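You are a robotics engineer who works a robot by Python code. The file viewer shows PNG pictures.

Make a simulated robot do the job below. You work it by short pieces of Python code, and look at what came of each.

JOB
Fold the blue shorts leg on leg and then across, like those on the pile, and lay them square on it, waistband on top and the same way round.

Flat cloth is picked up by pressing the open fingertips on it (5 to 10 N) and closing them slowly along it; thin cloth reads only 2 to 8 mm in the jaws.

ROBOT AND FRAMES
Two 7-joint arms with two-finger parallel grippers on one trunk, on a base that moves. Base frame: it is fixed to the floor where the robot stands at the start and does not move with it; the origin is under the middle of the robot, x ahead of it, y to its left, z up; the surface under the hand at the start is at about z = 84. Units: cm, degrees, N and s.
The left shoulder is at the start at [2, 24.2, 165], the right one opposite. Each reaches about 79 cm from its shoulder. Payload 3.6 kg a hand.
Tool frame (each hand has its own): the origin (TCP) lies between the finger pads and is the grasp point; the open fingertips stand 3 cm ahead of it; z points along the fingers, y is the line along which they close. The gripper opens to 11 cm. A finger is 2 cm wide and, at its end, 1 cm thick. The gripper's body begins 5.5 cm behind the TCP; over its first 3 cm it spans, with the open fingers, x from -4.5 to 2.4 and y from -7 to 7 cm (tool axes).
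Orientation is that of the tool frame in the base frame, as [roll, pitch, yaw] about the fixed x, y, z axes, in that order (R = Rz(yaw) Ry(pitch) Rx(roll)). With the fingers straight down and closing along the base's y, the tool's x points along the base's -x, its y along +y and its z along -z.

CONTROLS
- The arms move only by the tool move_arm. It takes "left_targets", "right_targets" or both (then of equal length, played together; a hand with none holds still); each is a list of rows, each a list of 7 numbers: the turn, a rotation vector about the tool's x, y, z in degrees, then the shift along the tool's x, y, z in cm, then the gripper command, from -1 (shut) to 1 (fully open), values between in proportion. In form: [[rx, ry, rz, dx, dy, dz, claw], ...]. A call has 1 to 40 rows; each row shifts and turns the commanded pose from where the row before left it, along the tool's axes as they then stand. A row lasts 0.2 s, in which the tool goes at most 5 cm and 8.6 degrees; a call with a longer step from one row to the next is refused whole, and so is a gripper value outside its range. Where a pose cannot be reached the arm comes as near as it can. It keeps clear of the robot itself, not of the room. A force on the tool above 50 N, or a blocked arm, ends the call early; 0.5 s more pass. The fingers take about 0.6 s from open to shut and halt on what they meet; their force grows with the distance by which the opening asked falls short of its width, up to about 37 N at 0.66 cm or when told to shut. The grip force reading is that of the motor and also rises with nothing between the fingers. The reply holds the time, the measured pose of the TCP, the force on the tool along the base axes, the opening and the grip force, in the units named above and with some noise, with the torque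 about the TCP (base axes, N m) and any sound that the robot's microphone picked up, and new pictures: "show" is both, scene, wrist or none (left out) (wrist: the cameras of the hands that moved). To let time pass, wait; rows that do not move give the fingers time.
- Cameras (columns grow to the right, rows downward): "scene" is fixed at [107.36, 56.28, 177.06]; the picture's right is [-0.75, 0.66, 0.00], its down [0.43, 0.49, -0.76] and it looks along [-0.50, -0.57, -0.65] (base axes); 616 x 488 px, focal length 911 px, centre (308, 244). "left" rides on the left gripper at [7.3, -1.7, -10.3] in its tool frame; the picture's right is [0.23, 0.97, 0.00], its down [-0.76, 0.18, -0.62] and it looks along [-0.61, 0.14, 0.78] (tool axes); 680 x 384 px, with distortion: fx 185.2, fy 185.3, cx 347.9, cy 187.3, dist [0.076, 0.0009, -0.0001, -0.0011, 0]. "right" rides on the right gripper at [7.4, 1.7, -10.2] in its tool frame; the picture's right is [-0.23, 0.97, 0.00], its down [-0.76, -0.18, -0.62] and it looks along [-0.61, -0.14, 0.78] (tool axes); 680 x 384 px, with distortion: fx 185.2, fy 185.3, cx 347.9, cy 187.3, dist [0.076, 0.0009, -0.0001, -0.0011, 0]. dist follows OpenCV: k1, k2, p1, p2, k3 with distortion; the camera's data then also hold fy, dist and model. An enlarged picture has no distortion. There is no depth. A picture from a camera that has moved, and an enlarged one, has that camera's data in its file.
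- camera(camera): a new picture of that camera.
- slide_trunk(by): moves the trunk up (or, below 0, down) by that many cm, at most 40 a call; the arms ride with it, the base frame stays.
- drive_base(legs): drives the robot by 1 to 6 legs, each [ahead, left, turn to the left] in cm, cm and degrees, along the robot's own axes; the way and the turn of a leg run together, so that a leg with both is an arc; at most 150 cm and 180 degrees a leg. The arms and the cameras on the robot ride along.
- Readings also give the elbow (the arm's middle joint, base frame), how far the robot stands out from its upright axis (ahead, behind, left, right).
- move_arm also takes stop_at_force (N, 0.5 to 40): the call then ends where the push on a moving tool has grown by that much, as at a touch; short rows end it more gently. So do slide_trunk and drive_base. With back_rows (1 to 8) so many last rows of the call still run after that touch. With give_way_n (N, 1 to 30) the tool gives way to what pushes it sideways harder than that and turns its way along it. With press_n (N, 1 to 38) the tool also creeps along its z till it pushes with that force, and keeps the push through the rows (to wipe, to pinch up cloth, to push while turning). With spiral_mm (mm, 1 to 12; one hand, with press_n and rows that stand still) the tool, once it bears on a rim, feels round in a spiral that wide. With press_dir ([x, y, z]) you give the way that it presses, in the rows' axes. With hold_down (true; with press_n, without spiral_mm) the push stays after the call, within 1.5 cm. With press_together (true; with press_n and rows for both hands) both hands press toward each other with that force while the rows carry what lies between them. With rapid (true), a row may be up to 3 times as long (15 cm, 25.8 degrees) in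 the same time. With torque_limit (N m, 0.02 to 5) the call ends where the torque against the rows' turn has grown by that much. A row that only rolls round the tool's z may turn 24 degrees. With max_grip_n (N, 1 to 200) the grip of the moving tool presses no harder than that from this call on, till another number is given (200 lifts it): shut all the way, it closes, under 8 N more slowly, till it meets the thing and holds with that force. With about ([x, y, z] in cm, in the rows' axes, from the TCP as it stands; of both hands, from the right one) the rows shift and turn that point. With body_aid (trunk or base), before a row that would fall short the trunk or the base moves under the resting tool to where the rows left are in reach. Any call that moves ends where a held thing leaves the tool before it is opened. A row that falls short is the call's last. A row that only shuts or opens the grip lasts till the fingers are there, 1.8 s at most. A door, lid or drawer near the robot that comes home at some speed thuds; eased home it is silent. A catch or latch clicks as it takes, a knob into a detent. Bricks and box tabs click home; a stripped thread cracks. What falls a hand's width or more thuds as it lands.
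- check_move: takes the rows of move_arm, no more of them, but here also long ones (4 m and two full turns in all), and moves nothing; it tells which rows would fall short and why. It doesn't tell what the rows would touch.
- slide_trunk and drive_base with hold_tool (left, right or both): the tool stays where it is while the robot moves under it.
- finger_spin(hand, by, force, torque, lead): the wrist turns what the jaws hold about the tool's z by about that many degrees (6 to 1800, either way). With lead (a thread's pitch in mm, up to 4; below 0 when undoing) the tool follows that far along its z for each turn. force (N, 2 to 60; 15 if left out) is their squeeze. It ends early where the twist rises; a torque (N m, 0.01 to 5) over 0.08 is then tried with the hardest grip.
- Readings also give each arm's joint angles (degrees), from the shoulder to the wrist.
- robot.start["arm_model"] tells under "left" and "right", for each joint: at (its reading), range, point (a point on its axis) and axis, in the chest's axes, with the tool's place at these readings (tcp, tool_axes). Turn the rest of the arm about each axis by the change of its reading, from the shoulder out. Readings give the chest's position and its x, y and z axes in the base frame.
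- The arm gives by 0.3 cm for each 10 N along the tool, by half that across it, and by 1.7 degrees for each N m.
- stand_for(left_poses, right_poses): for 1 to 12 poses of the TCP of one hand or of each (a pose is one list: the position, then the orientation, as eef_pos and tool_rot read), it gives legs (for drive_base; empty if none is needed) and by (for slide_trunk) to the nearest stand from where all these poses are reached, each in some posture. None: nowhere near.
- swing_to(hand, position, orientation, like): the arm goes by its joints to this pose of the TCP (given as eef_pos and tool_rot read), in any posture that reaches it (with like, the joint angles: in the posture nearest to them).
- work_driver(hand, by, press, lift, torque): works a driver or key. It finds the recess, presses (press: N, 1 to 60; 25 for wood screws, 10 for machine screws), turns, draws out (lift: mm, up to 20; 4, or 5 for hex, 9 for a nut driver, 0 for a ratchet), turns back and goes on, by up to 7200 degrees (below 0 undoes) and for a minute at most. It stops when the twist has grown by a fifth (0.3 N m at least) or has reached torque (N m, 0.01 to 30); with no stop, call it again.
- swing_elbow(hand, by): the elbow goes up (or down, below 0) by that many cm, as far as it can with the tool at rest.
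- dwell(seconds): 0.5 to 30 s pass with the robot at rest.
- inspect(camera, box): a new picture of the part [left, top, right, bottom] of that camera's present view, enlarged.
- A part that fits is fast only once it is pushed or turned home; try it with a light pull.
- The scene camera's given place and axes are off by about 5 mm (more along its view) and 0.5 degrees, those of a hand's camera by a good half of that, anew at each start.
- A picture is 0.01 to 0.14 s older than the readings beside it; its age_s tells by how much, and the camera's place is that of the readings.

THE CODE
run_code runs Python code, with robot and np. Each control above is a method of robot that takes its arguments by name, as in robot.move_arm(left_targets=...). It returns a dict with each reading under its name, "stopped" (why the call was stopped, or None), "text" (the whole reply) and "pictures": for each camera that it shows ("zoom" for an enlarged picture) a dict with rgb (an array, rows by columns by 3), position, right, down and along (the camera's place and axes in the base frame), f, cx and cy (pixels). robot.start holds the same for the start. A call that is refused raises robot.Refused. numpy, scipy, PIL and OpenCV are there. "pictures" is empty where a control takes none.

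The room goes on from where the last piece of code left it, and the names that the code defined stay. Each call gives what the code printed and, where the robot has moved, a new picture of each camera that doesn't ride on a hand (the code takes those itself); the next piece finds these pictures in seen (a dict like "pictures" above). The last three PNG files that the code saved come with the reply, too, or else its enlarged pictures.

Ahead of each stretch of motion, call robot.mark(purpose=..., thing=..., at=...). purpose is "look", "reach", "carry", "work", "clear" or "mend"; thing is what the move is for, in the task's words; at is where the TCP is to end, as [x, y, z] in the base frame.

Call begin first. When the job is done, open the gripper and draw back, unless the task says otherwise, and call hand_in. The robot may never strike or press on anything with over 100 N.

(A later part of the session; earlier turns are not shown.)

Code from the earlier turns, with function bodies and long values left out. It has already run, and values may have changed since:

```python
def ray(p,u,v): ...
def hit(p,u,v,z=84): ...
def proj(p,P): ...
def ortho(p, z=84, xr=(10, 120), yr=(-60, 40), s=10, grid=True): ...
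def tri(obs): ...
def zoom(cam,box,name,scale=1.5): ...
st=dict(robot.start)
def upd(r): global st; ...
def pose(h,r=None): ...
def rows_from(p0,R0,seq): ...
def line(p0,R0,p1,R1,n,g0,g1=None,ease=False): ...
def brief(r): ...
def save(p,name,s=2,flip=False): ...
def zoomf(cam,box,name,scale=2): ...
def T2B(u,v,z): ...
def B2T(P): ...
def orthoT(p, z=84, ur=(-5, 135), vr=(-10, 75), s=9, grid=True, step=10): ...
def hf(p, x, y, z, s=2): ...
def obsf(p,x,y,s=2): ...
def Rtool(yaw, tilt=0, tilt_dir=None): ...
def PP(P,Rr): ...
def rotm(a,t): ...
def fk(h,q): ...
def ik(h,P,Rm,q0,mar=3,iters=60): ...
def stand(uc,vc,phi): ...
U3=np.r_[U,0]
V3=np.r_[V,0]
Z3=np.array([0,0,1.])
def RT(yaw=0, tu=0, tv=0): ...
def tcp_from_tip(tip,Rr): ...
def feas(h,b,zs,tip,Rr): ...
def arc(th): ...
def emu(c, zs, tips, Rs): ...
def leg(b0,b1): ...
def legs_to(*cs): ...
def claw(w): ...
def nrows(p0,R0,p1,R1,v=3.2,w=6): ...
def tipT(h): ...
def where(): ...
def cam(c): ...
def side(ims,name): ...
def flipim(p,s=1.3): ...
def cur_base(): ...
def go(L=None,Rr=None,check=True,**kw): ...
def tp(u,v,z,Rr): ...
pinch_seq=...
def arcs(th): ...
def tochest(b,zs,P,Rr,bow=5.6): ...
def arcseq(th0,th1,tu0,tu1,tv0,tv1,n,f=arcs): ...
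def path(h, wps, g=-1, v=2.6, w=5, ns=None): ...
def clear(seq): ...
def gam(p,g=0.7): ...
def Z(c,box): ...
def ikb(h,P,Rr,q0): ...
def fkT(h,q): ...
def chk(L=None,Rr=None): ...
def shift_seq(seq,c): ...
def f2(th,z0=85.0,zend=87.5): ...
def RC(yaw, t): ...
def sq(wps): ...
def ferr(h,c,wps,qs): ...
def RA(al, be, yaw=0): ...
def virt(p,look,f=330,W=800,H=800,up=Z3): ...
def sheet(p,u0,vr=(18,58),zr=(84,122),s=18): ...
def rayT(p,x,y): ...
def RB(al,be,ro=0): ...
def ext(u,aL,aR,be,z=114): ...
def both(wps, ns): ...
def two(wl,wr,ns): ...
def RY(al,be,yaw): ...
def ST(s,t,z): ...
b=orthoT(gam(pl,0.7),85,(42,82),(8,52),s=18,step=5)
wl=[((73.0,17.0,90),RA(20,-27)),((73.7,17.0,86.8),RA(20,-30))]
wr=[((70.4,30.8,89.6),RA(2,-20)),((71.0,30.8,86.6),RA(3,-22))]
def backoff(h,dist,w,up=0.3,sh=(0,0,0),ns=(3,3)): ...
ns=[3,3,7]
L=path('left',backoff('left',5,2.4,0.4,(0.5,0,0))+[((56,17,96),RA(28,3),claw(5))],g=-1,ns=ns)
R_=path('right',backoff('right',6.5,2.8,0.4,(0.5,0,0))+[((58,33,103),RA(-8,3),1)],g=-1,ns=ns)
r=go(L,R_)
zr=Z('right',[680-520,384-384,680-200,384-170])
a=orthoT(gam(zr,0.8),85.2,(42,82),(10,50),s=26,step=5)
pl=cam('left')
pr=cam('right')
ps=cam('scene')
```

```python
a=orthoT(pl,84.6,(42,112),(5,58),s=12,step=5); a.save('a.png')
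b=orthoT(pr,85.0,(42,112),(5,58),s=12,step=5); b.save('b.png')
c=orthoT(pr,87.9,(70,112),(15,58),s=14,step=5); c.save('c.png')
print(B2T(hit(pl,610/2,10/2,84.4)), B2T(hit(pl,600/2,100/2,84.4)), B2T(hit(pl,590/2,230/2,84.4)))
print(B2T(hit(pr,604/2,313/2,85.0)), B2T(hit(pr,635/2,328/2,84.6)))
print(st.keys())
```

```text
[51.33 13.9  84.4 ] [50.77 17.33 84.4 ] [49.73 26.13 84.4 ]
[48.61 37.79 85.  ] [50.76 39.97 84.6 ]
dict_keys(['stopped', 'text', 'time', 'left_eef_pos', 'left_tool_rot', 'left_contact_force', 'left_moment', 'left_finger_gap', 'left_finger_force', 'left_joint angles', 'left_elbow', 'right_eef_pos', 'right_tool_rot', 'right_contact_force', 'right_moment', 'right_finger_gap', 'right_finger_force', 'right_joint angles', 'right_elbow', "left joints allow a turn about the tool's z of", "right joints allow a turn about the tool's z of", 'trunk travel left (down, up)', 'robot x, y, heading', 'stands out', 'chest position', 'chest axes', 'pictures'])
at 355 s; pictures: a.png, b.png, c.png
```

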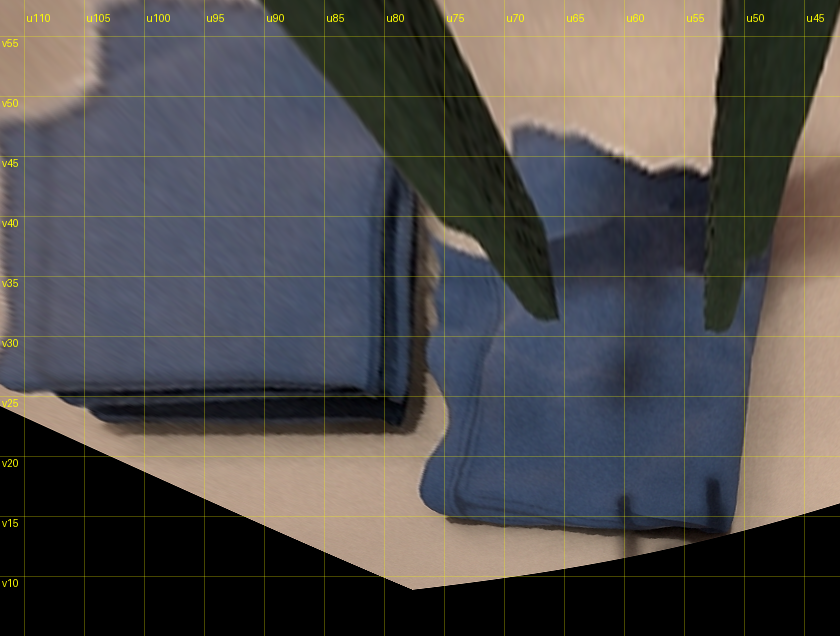

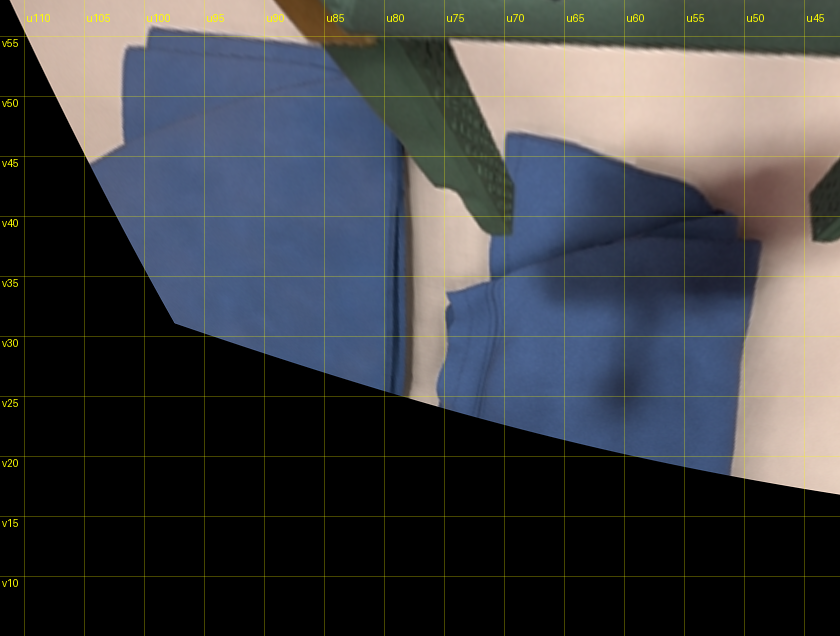

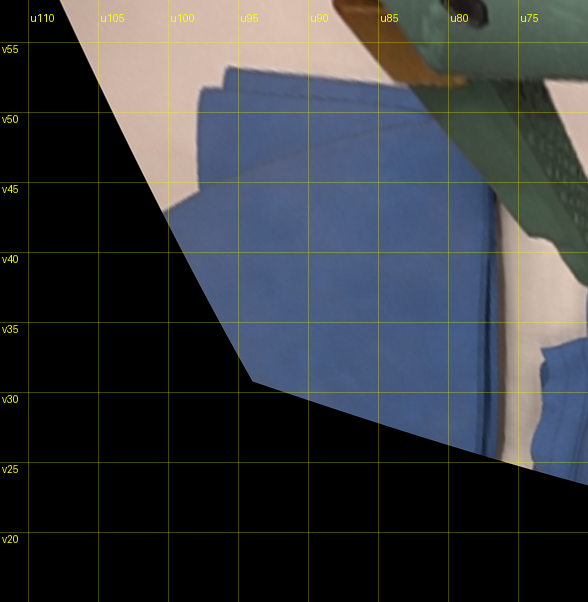

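```python
RL=RA(28,7,-3); RR=RA(13,7,-4)
L=path('left',[((52.6,17.3,88.5),RL,claw(5.0)),((52.1,17.3,85.7),RL,claw(5.0))],g=claw(5.0),ns=[6,3])
R_=path('right',[((51.1,35.6,89.2),RR,claw(6.3)),((50.6,35.7,86.0),RR,claw(6.3))],g=1,ns=[6,3])
print(chk(L,R_))
for nm,Q in (('L',RL),('R',RR)):
    y=Q.apply([0,1,0.]); print(nm,[round(y@U3,3),round(y@V3,3),round(y[2],3)])
print(clear(L),clear(R_))
```

```text
every row is in reach
L [np.float64(0.991), np.float64(0.052), np.float64(0.122)]
R [np.float64(0.99), np.float64(0.069), np.float64(0.122)]
91.2 92.8
at 355 s; pictures: scene
```

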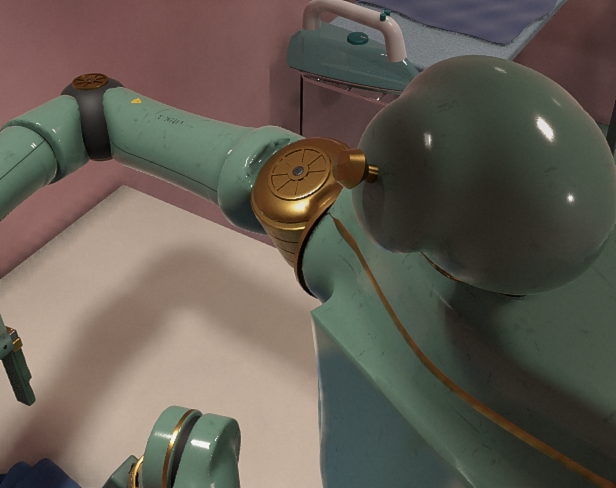

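```python
robot.mark(purpose='reach',thing='blue shorts, fold edge',at=[float(x) for x in tp(52.1,17.3,85.7,RL)])
r=go(L,R_); brief(r); where()
pl=cam('left'); pr=cam('right')
save(pl,'l.png',2,True); save(pr,'r.png',2,True)
```

```text
stopped None
t 357.5 stopped None
left [83.66, 7.1, 88.41] [172.2, 27.8, 99.6] F [-2.1, 1.7, 0.5] gap 5.03 gf 0.0 elb [91.09, 41.89, 106.19] q [57.3, -14.2, -101.0, 91.9, 55.4, -88.8, 68.7]
right [87.56, -11.75, 88.93] [173.1, 12.9, 101.1] F [0.2, -0.1, 0.3] gap 6.29 gf 0.0 elb [63.29, -23.1, 120.11] q [46.6, 82.2, -76.7, 126.9, 69.2, -80.0, 148.3]
base [61.04, 32.48, -8.5] chest [64.52, 31.99, 125.12] [0.9842, -0.1486, -0.0961] [-36.5, 39.9] [38.0, 31.0, 31.0, 61.0]
stand [ 37.29 -14.9 ] phi 65.0 tips [52.03 17.29 85.78] [50.5  35.75 86.03]
at 358 s; pictures: scene, l.png, r.png
```

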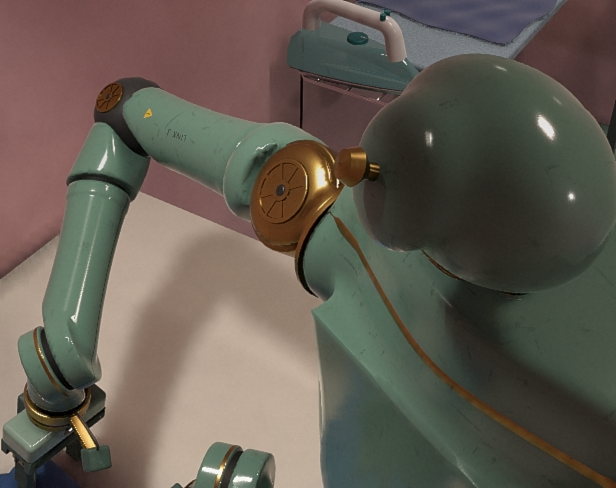

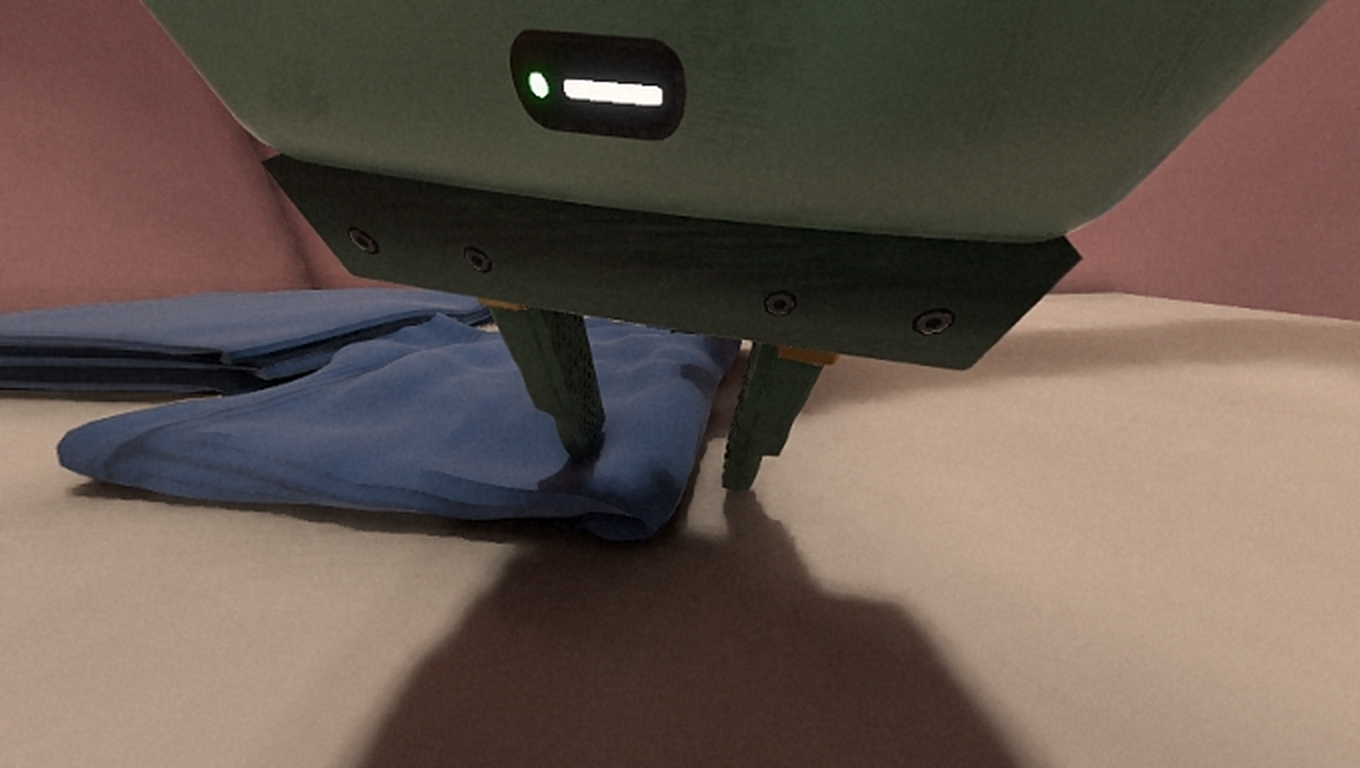

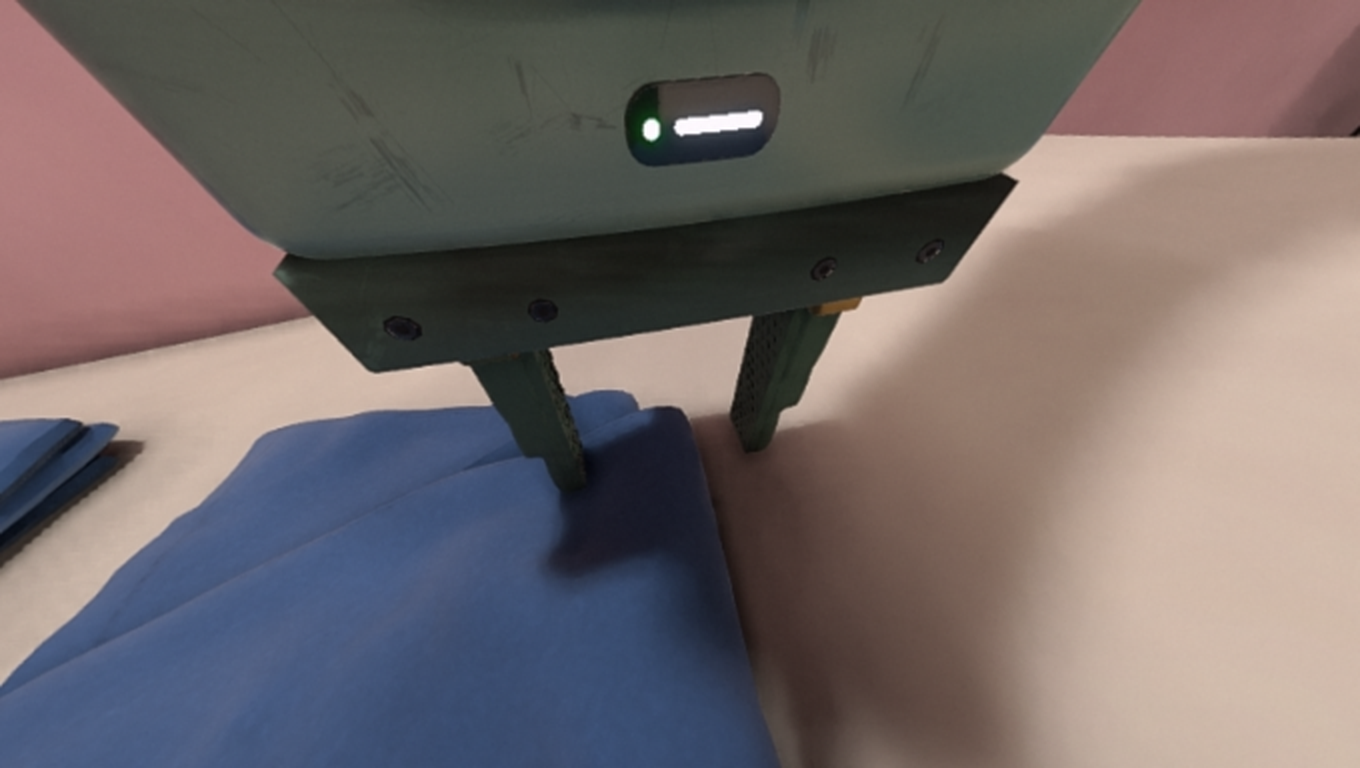

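```python
robot.mark(purpose='reach',thing='blue shorts, far end of the fold edge',at=[float(x) for x in tp(53.4,35.9,85.2,RR)])
p,Q=pose('right'); y=Q.apply([0,1,0.]); yh=np.array([y[0],y[1],0]); yh/=np.linalg.norm(yh)
r=go(None,pinch_seq('right',6.3,yh*2.9,nwait=6,nclose=11,nend=4),check=False,press_n=7,press_dir=list(Q.inv().apply([0,0,-1.]))); brief(r); where()
pl=cam('left'); pr=cam('right')
save(pl,'l.png',2,True); save(pr,'r.png',2,True)
```

```text
stopped None
t 361.9 stopped None
left [83.63, 7.15, 88.42] [172.1, 27.8, 99.6] F [-1.9, 1.6, 0.6] gap 5.03 gf 0.1 elb [91.09, 41.89, 106.19] q [57.3, -14.2, -101.0, 92.0, 55.4, -88.9, 68.8]
right [90.34, -11.06, 88.46] [172.6, 13.0, 101.0] F [-1.7, -0.6, 8.0] gap 1.0 gf 34.1 elb [65.4, -22.7, 118.3] q [47.8, 77.2, -75.4, 122.8, 70.9, -82.8, 148.2]
base [61.04, 32.48, -8.5] chest [64.47, 32.05, 125.12] [0.9843, -0.1486, -0.0956] [-36.5, 39.9] [40.0, 31.0, 31.0, 61.0]
stand [ 37.28 -14.95] phi 65.0 tips [52.02 17.24 85.79] [53.39 35.88 85.56]
at 362 s; pictures: scene, l.png, r.png
```

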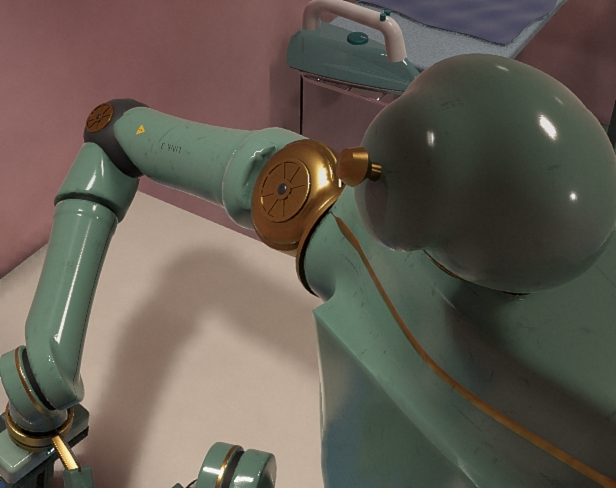

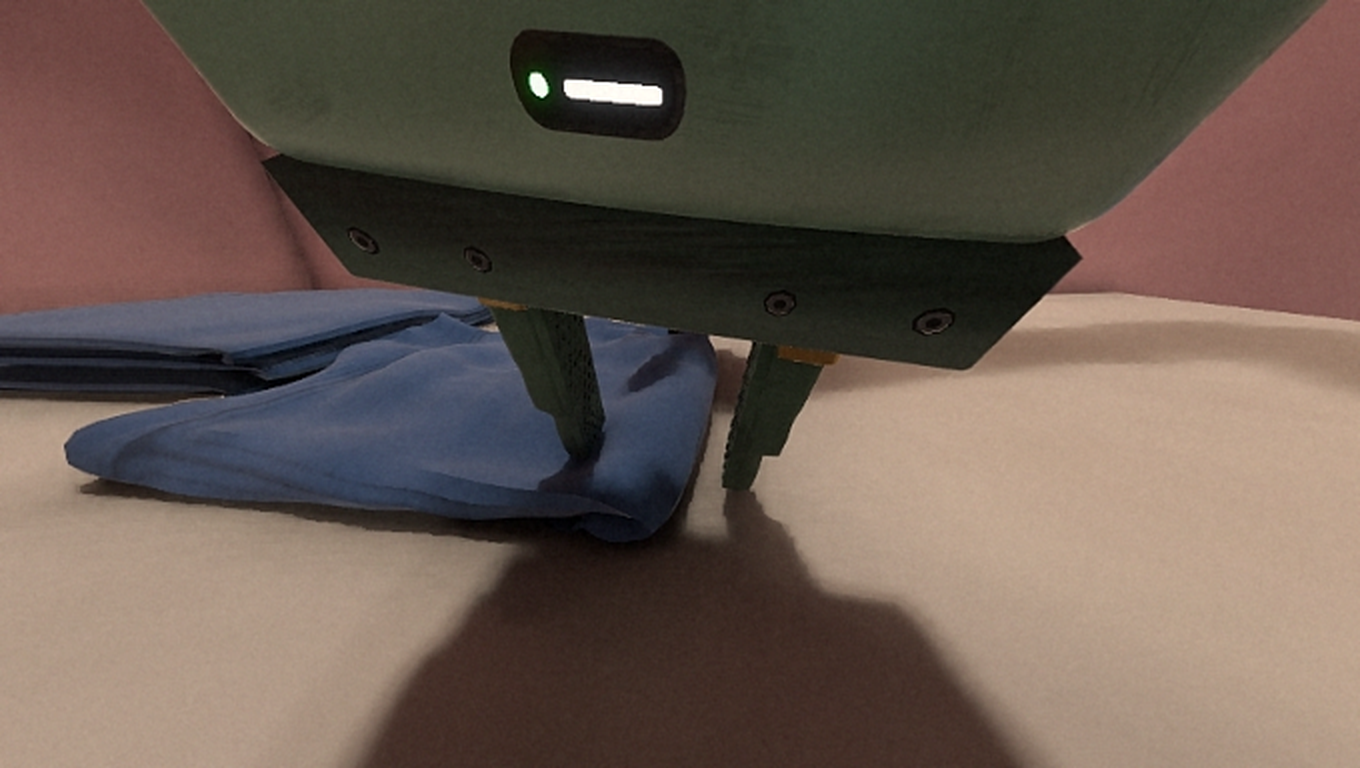

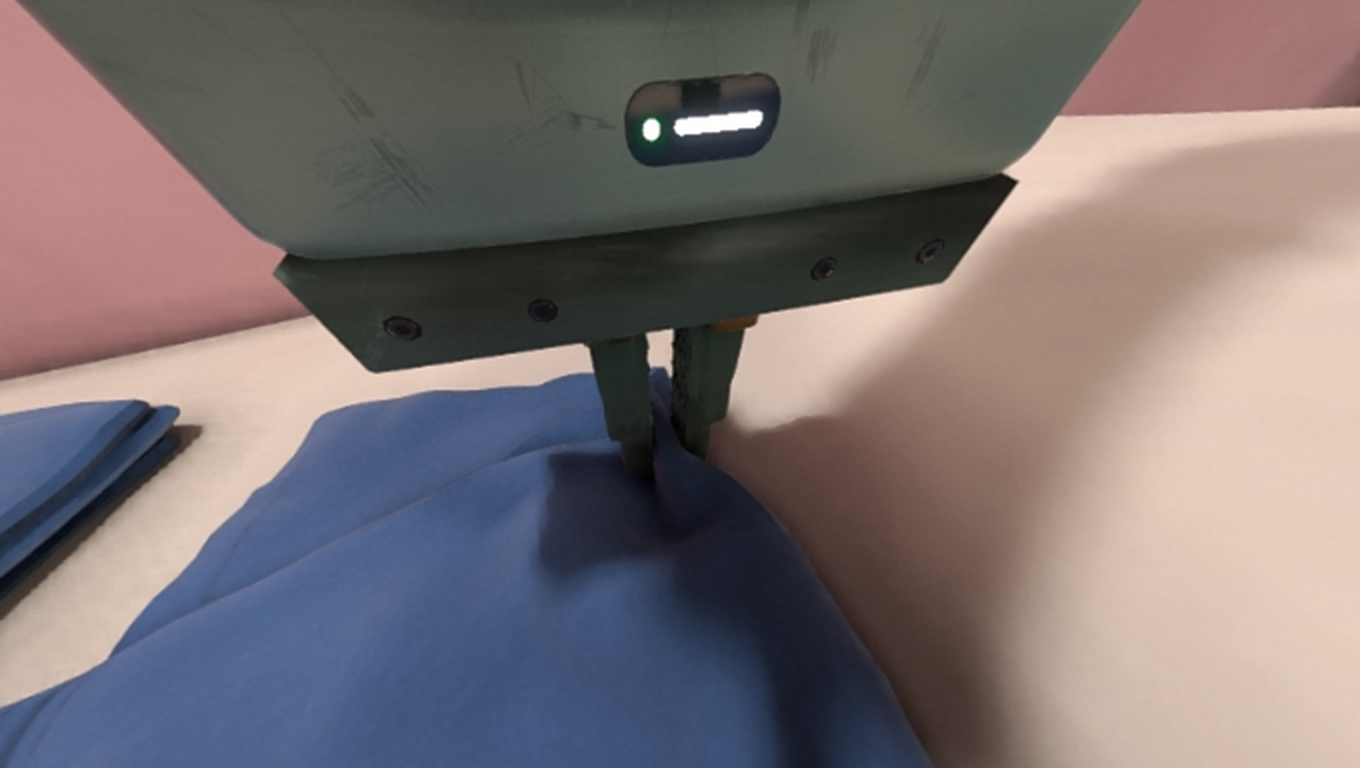

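```python
robot.mark(purpose='reach',thing='blue shorts, near end of the fold edge',at=[float(x) for x in tp(54.3,17.4,85.2,RL)])
p,Q=pose('left'); y=Q.apply([0,1,0.]); yh=np.array([y[0],y[1],0]); yh/=np.linalg.norm(yh)
r=go(pinch_seq('left',5.0,yh*2.25,nwait=6,nclose=10,nend=4),None,check=False,press_n=7,press_dir=list(Q.inv().apply([0,0,-1.]))); brief(r); where()
pl=cam('left'); pr=cam('right')
save(pl,'l.png',2,True)
z=Z('right',[290,110,410,200]); save(z,'z.png',1,True)
z=Z('left',[300,100,440,220]); save(z,'z2.png',1,True)
```

```text
stopped None
t 366.2 stopped None
left [85.65, 7.59, 88.34] [172.1, 27.9, 99.4] F [-3.1, 1.2, 6.4] gap 0.78 gf 28.5 elb [91.9, 42.8, 106.5] q [58.4, -12.2, -99.8, 91.6, 55.8, -86.5, 65.5]
right [90.33, -11.05, 88.47] [172.5, 13.0, 101.0] F [-1.2, -0.4, 7.9] gap 1.0 gf 34.2 elb [65.4, -22.7, 118.3] q [47.8, 77.2, -75.4, 122.8, 70.8, -82.7, 148.2]
base [61.04, 32.48, -8.5] chest [64.43, 32.07, 125.13] [0.9843, -0.1487, -0.0953] [-36.5, 39.9] [40.0, 31.0, 30.0, 61.0]
stand [ 37.25 -14.97] phi 65.0 tips [54.07 17.39 85.71] [53.39 35.86 85.57]
at 366 s; pictures: scene, l.png, z.png, z2.png
```

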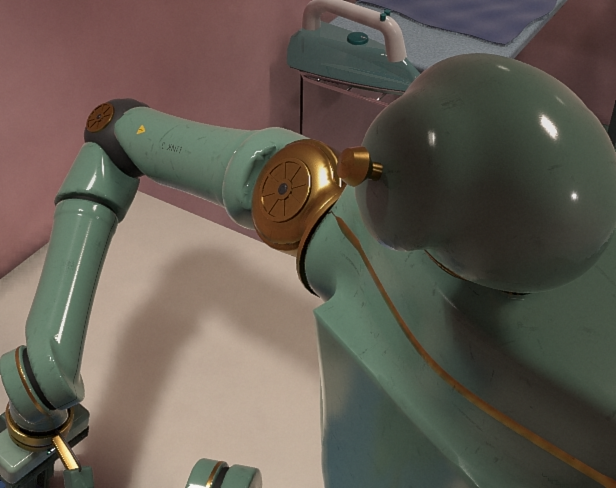

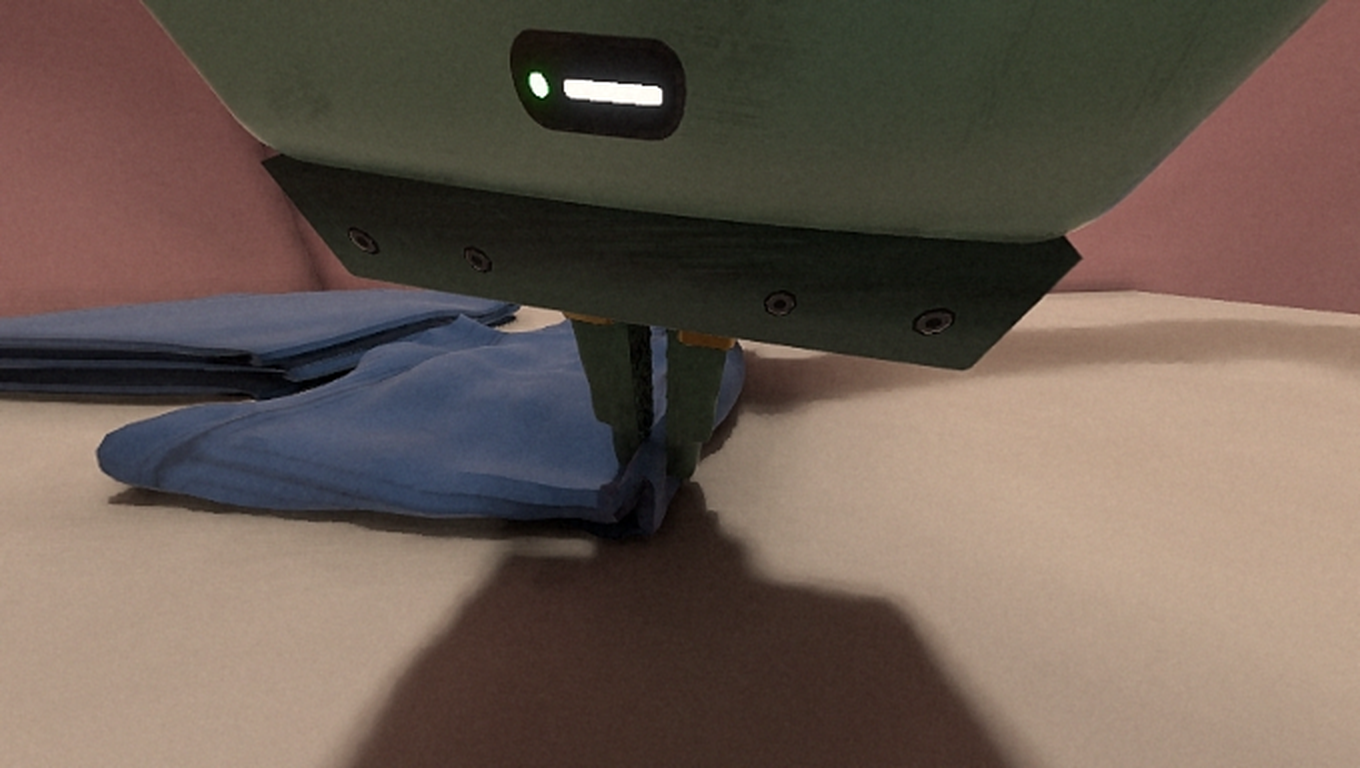

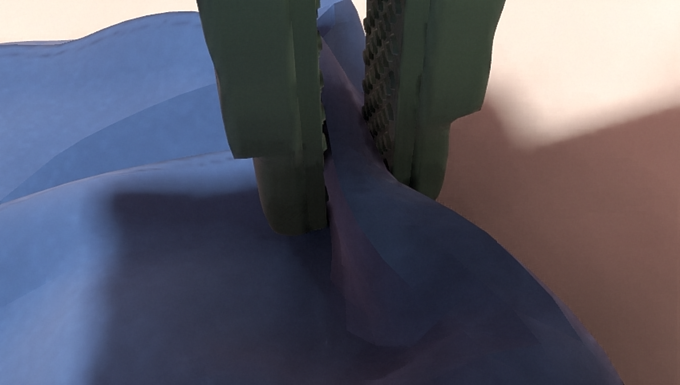

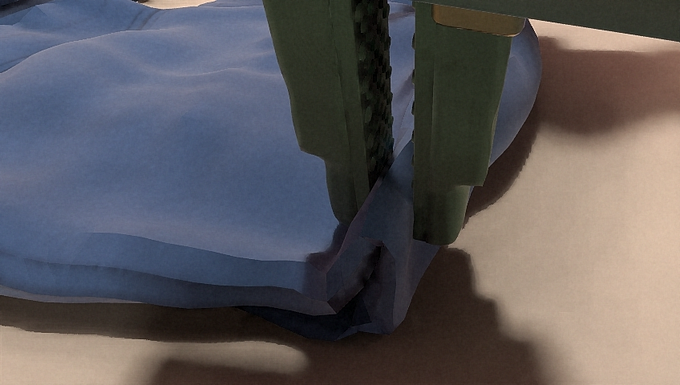

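```python
tl=np.array(tipT('left')); tr=np.array(tipT('right')); SP0=np.linalg.norm(tl-tr); print(SP0)
sn=lambda a: np.sin(np.radians(a))
def b2(wps,ns,extra=0):
    # (u, vleft, z, aL, aR, beta, rollL, rollR, dz, du)
    Lw=[];Rw=[]
    for u,v,z_,aL,aR,be,rl,rr,dz,du in wps:
        sp=SP0+extra-1.5*(sn(aL)-sn(28))+1.5*(sn(aR)-sn(13))
        sv=np.sqrt(sp**2-dz**2-du**2)
        Lw.append(((u,v,z_),RB(aL,be,rl))); Rw.append(((u+du,v+sv,z_+dz),RB(aR,be,rr)))
    return path('left',Lw,g=-1,ns=ns),path('right',Rw,g=-1,ns=ns)
print((RB(28,7,0).inv()*pose('left')[1]).as_rotvec(degrees=True),(RB(13,7,0).inv()*pose('right')[1]).as_rotvec(degrees=True))
W1=[(55.5,17.5,91,28,14,12,3,2,0,-0.6),(61,17.8,101,29,17,25,4,-2,0,-0.4),(68,18.6,112,31,22,38,5,-7,0,0)]
W2=[(80,24,116,33,28,48,5,-12,0,0.3),(95,27.2,115.8,35,32,56,5,-16,0,0.4),(104,27.2,115,38,33,68,5,-18,0,0.4)]
L,R_=b2(W1+W2,[4,5,5,6,7,6]); print(chk(L,R_))
```

```text
18.488861557527414
[ 1.55 -0.53  2.87] [ 0.53 -0.57  3.65]
right hand would fall short: row 33 (row 33: the arm is stretched; short by 0.8 cm and 1.0 degrees; the last pose is in reach with the trunk moved by -5.0 cm; with body_aid the robot looks for a place from which the rows are in reach)
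at 366 s; pictures: scene
```

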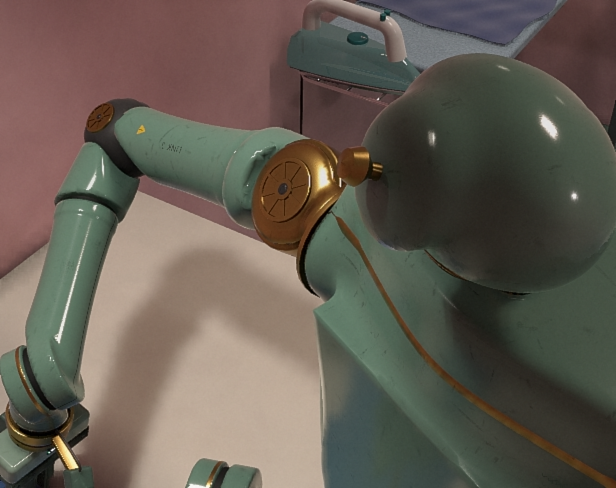

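```python
L,R_=b2(W1,[4,6,6])
robot.mark(purpose='carry',thing='folded blue shorts',at=[float(x) for x in L[-1][0]])
r=go(L,R_); brief(r); where()
pl=cam('left'); pr=cam('right')
save(pl,'l.png',2,True); save(pr,'r.png',2,True)
```

```text
stopped None
t 369.8 stopped None
left [98.29, 10.21, 113.66] [136.4, 20.4, 82.5] F [-2.3, 0.9, 0.0] gap 0.74 gf 26.9 elb [98.21, 42.31, 121.41] q [87.9, -11.3, -81.8, 102.7, 80.5, -125.0, 66.7]
right [103.57, -8.25, 113.84] [142.3, 21.4, 98.0] F [0.2, 0.3, 0.4] gap 0.7 gf 22.8 elb [69.6, -22.6, 121.5] q [70.3, 72.6, -55.3, 129.3, 83.6, -98.9, 149.1]
base [61.04, 32.48, -8.5] chest [64.58, 32.0, 125.07] [0.9842, -0.1486, -0.0967] [-36.5, 39.9] [51.0, 31.0, 30.0, 60.0]
stand [ 37.33 -14.9 ] phi 65.0 tips [ 68.28  18.54 111.62] [ 68.24  37.34 111.63]
at 370 s; pictures: scene, l.png, r.png
```

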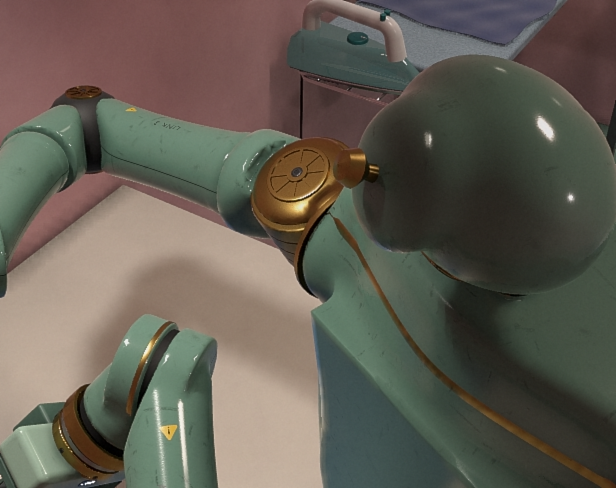

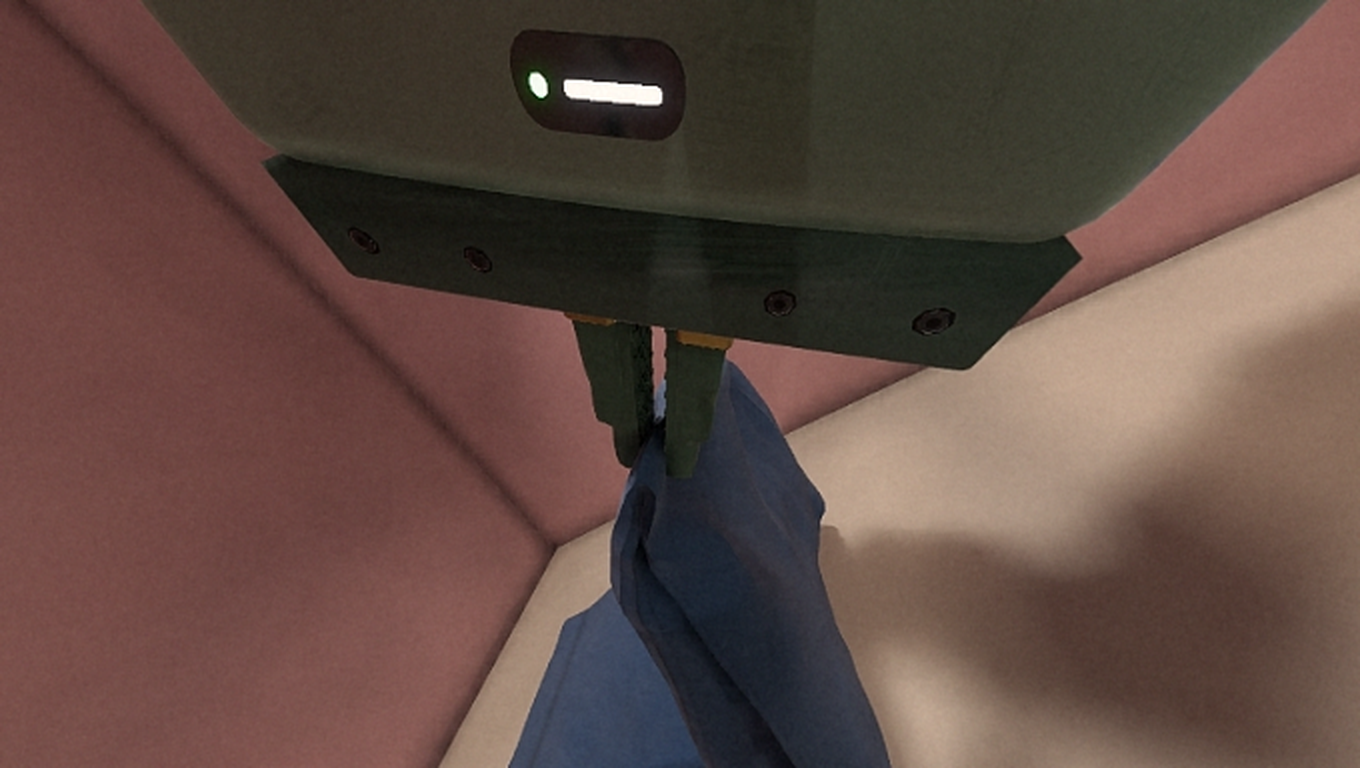

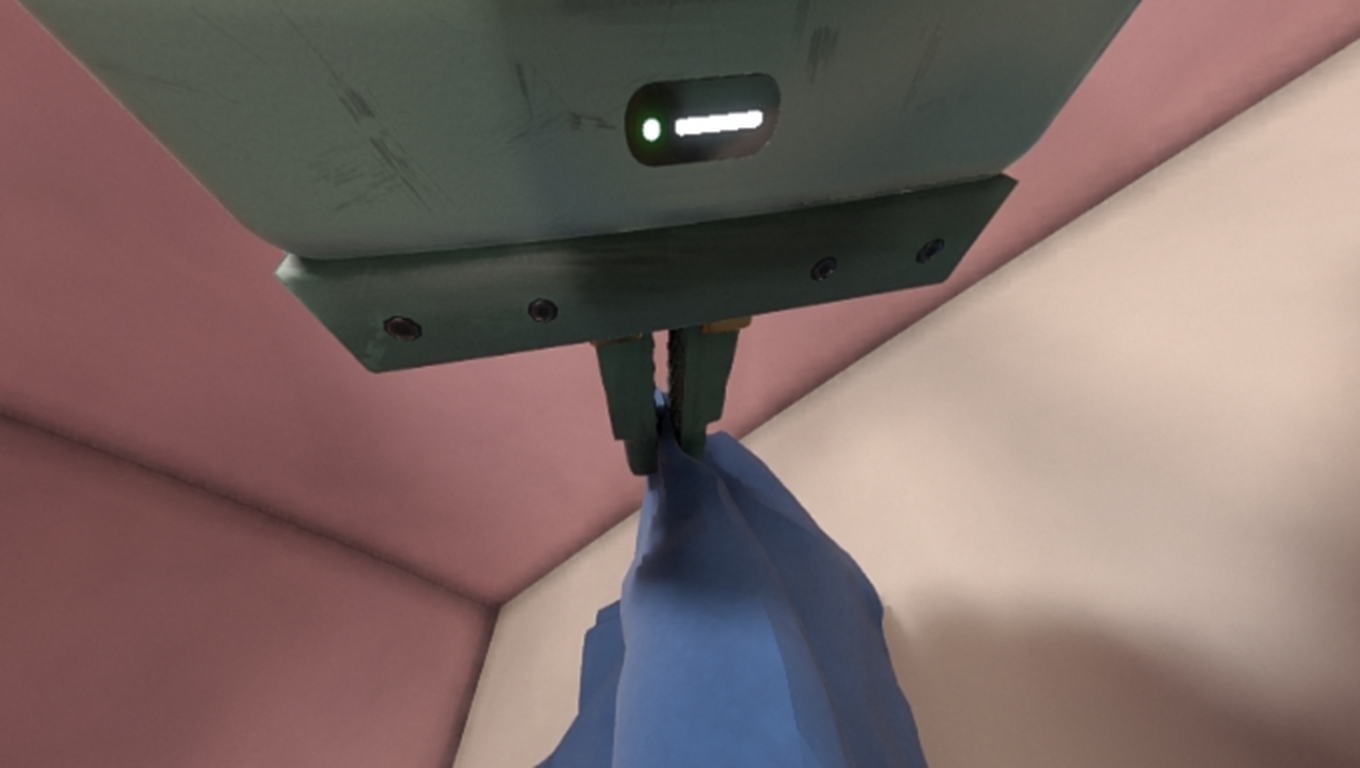

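```python
print(tri([obsf(pl,825,512),obsf(pr,884,610)]))
a=virt(pl,V3*0.7-Z3*0.7,f=300); b=virt(pr,V3*0.4-Z3*0.9,f=300); side([a,b],'v.png')
print(B2T(pl['position']),B2T(pr['position']))
```

```text
(array([104.65, -11.73,  88.82]), [0.33, 0.33])
[ 62.75   5.41 116.94] [ 63.07  25.46 119.64]
at 370 s; pictures: v.png
```

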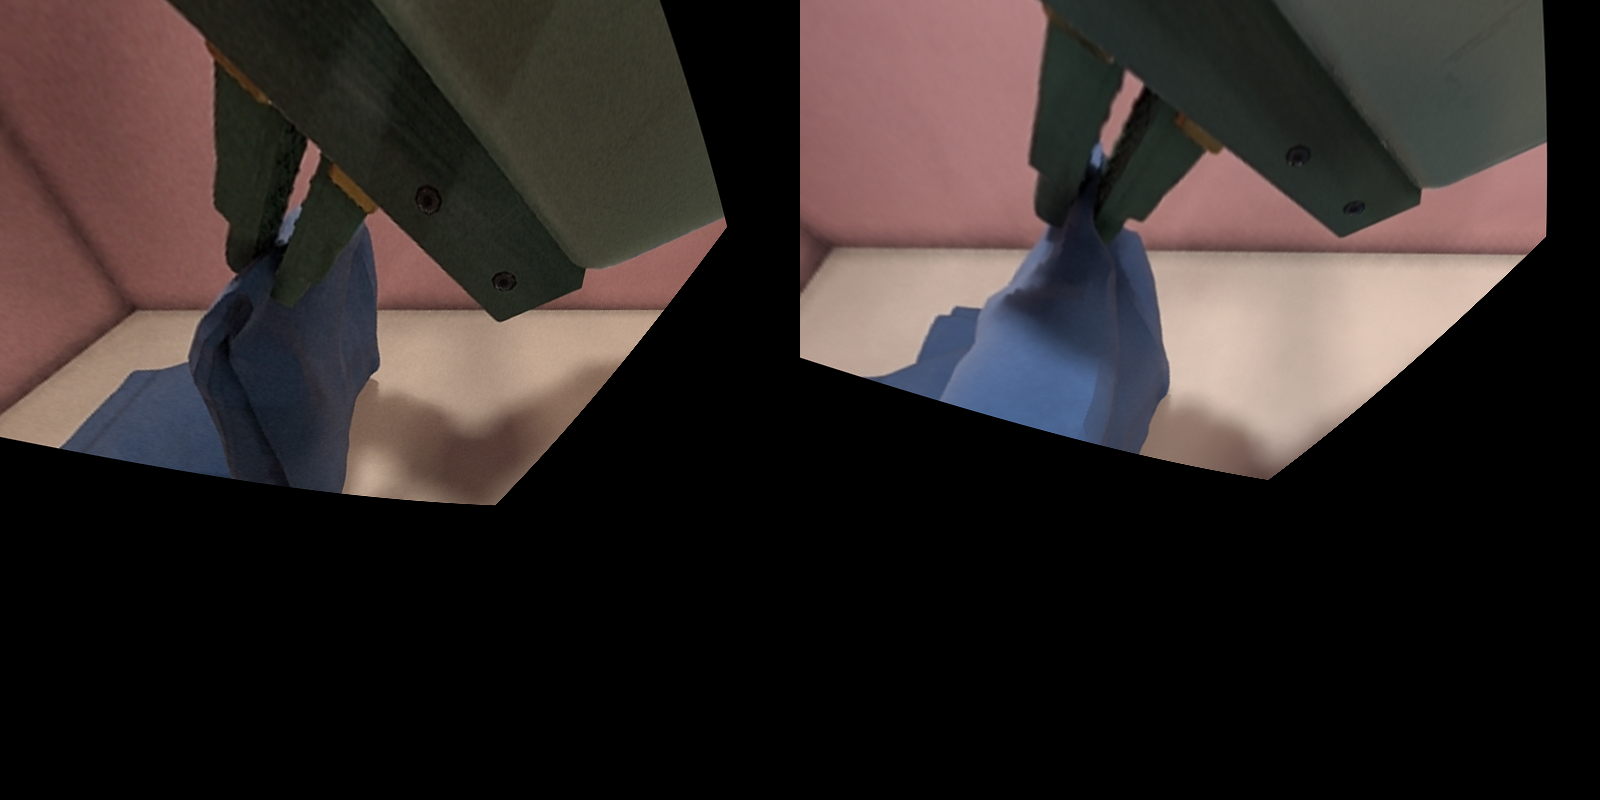

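```python
W2=[(77,23.5,116.5,33,27,46,5,-10,-1.5,0),(92,28,117.5,35,33,57,5,-15,-3,-0.5),(102.5,28.5,116.5,38,36,68,5,-18,-3.5,-1.0)]
L,R_=b2(W2,[5,8,7]); print(chk(L,R_))
robot.mark(purpose='carry',thing='folded blue shorts',at=[float(x) for x in L[-1][0]])
r=go(L,R_)
if r:
    brief(r); where()
    pl=cam('left'); pr=cam('right')
    save(pl,'l.png',2,True); save(pr,'r.png',2,True)
    a=virt(pl,V3*0.6-Z3*0.75+U3*0.2,f=300); b=virt(pr,V3*0.4-Z3*0.85+U3*0.25,f=300); side([a,b],'v.png')
```

```text
every row is in reach
stopped None
t 376.4 stopped None
left [133.26, 10.45, 117.38] [107.3, 8.7, 68.9] F [-2.2, 1.3, 0.1] gap 0.74 gf 25.8 elb [96.08, 38.31, 123.8] q [92.8, -19.6, -87.6, 22.7, 37.7, -36.1, -9.9]
right [137.52, -7.53, 113.87] [110.7, 30.0, 79.4] F [-1.3, 1.0, 2.8] gap 0.7 gf 22.7 elb [91.69, -2.89, 119.2] q [82.0, 16.4, -62.4, 38.1, 21.2, -42.8, 126.5]
base [61.04, 32.48, -8.5] chest [64.6, 32.02, 125.11] [0.9842, -0.1487, -0.0967] [-36.5, 39.9] [85.0, 31.0, 31.0, 38.0]
stand [ 37.36 -14.9 ] phi 65.0 tips [102.51  28.51 116.5 ] [101.58  46.86 112.95]
at 376 s; pictures: scene, l.png, r.png, v.png
```

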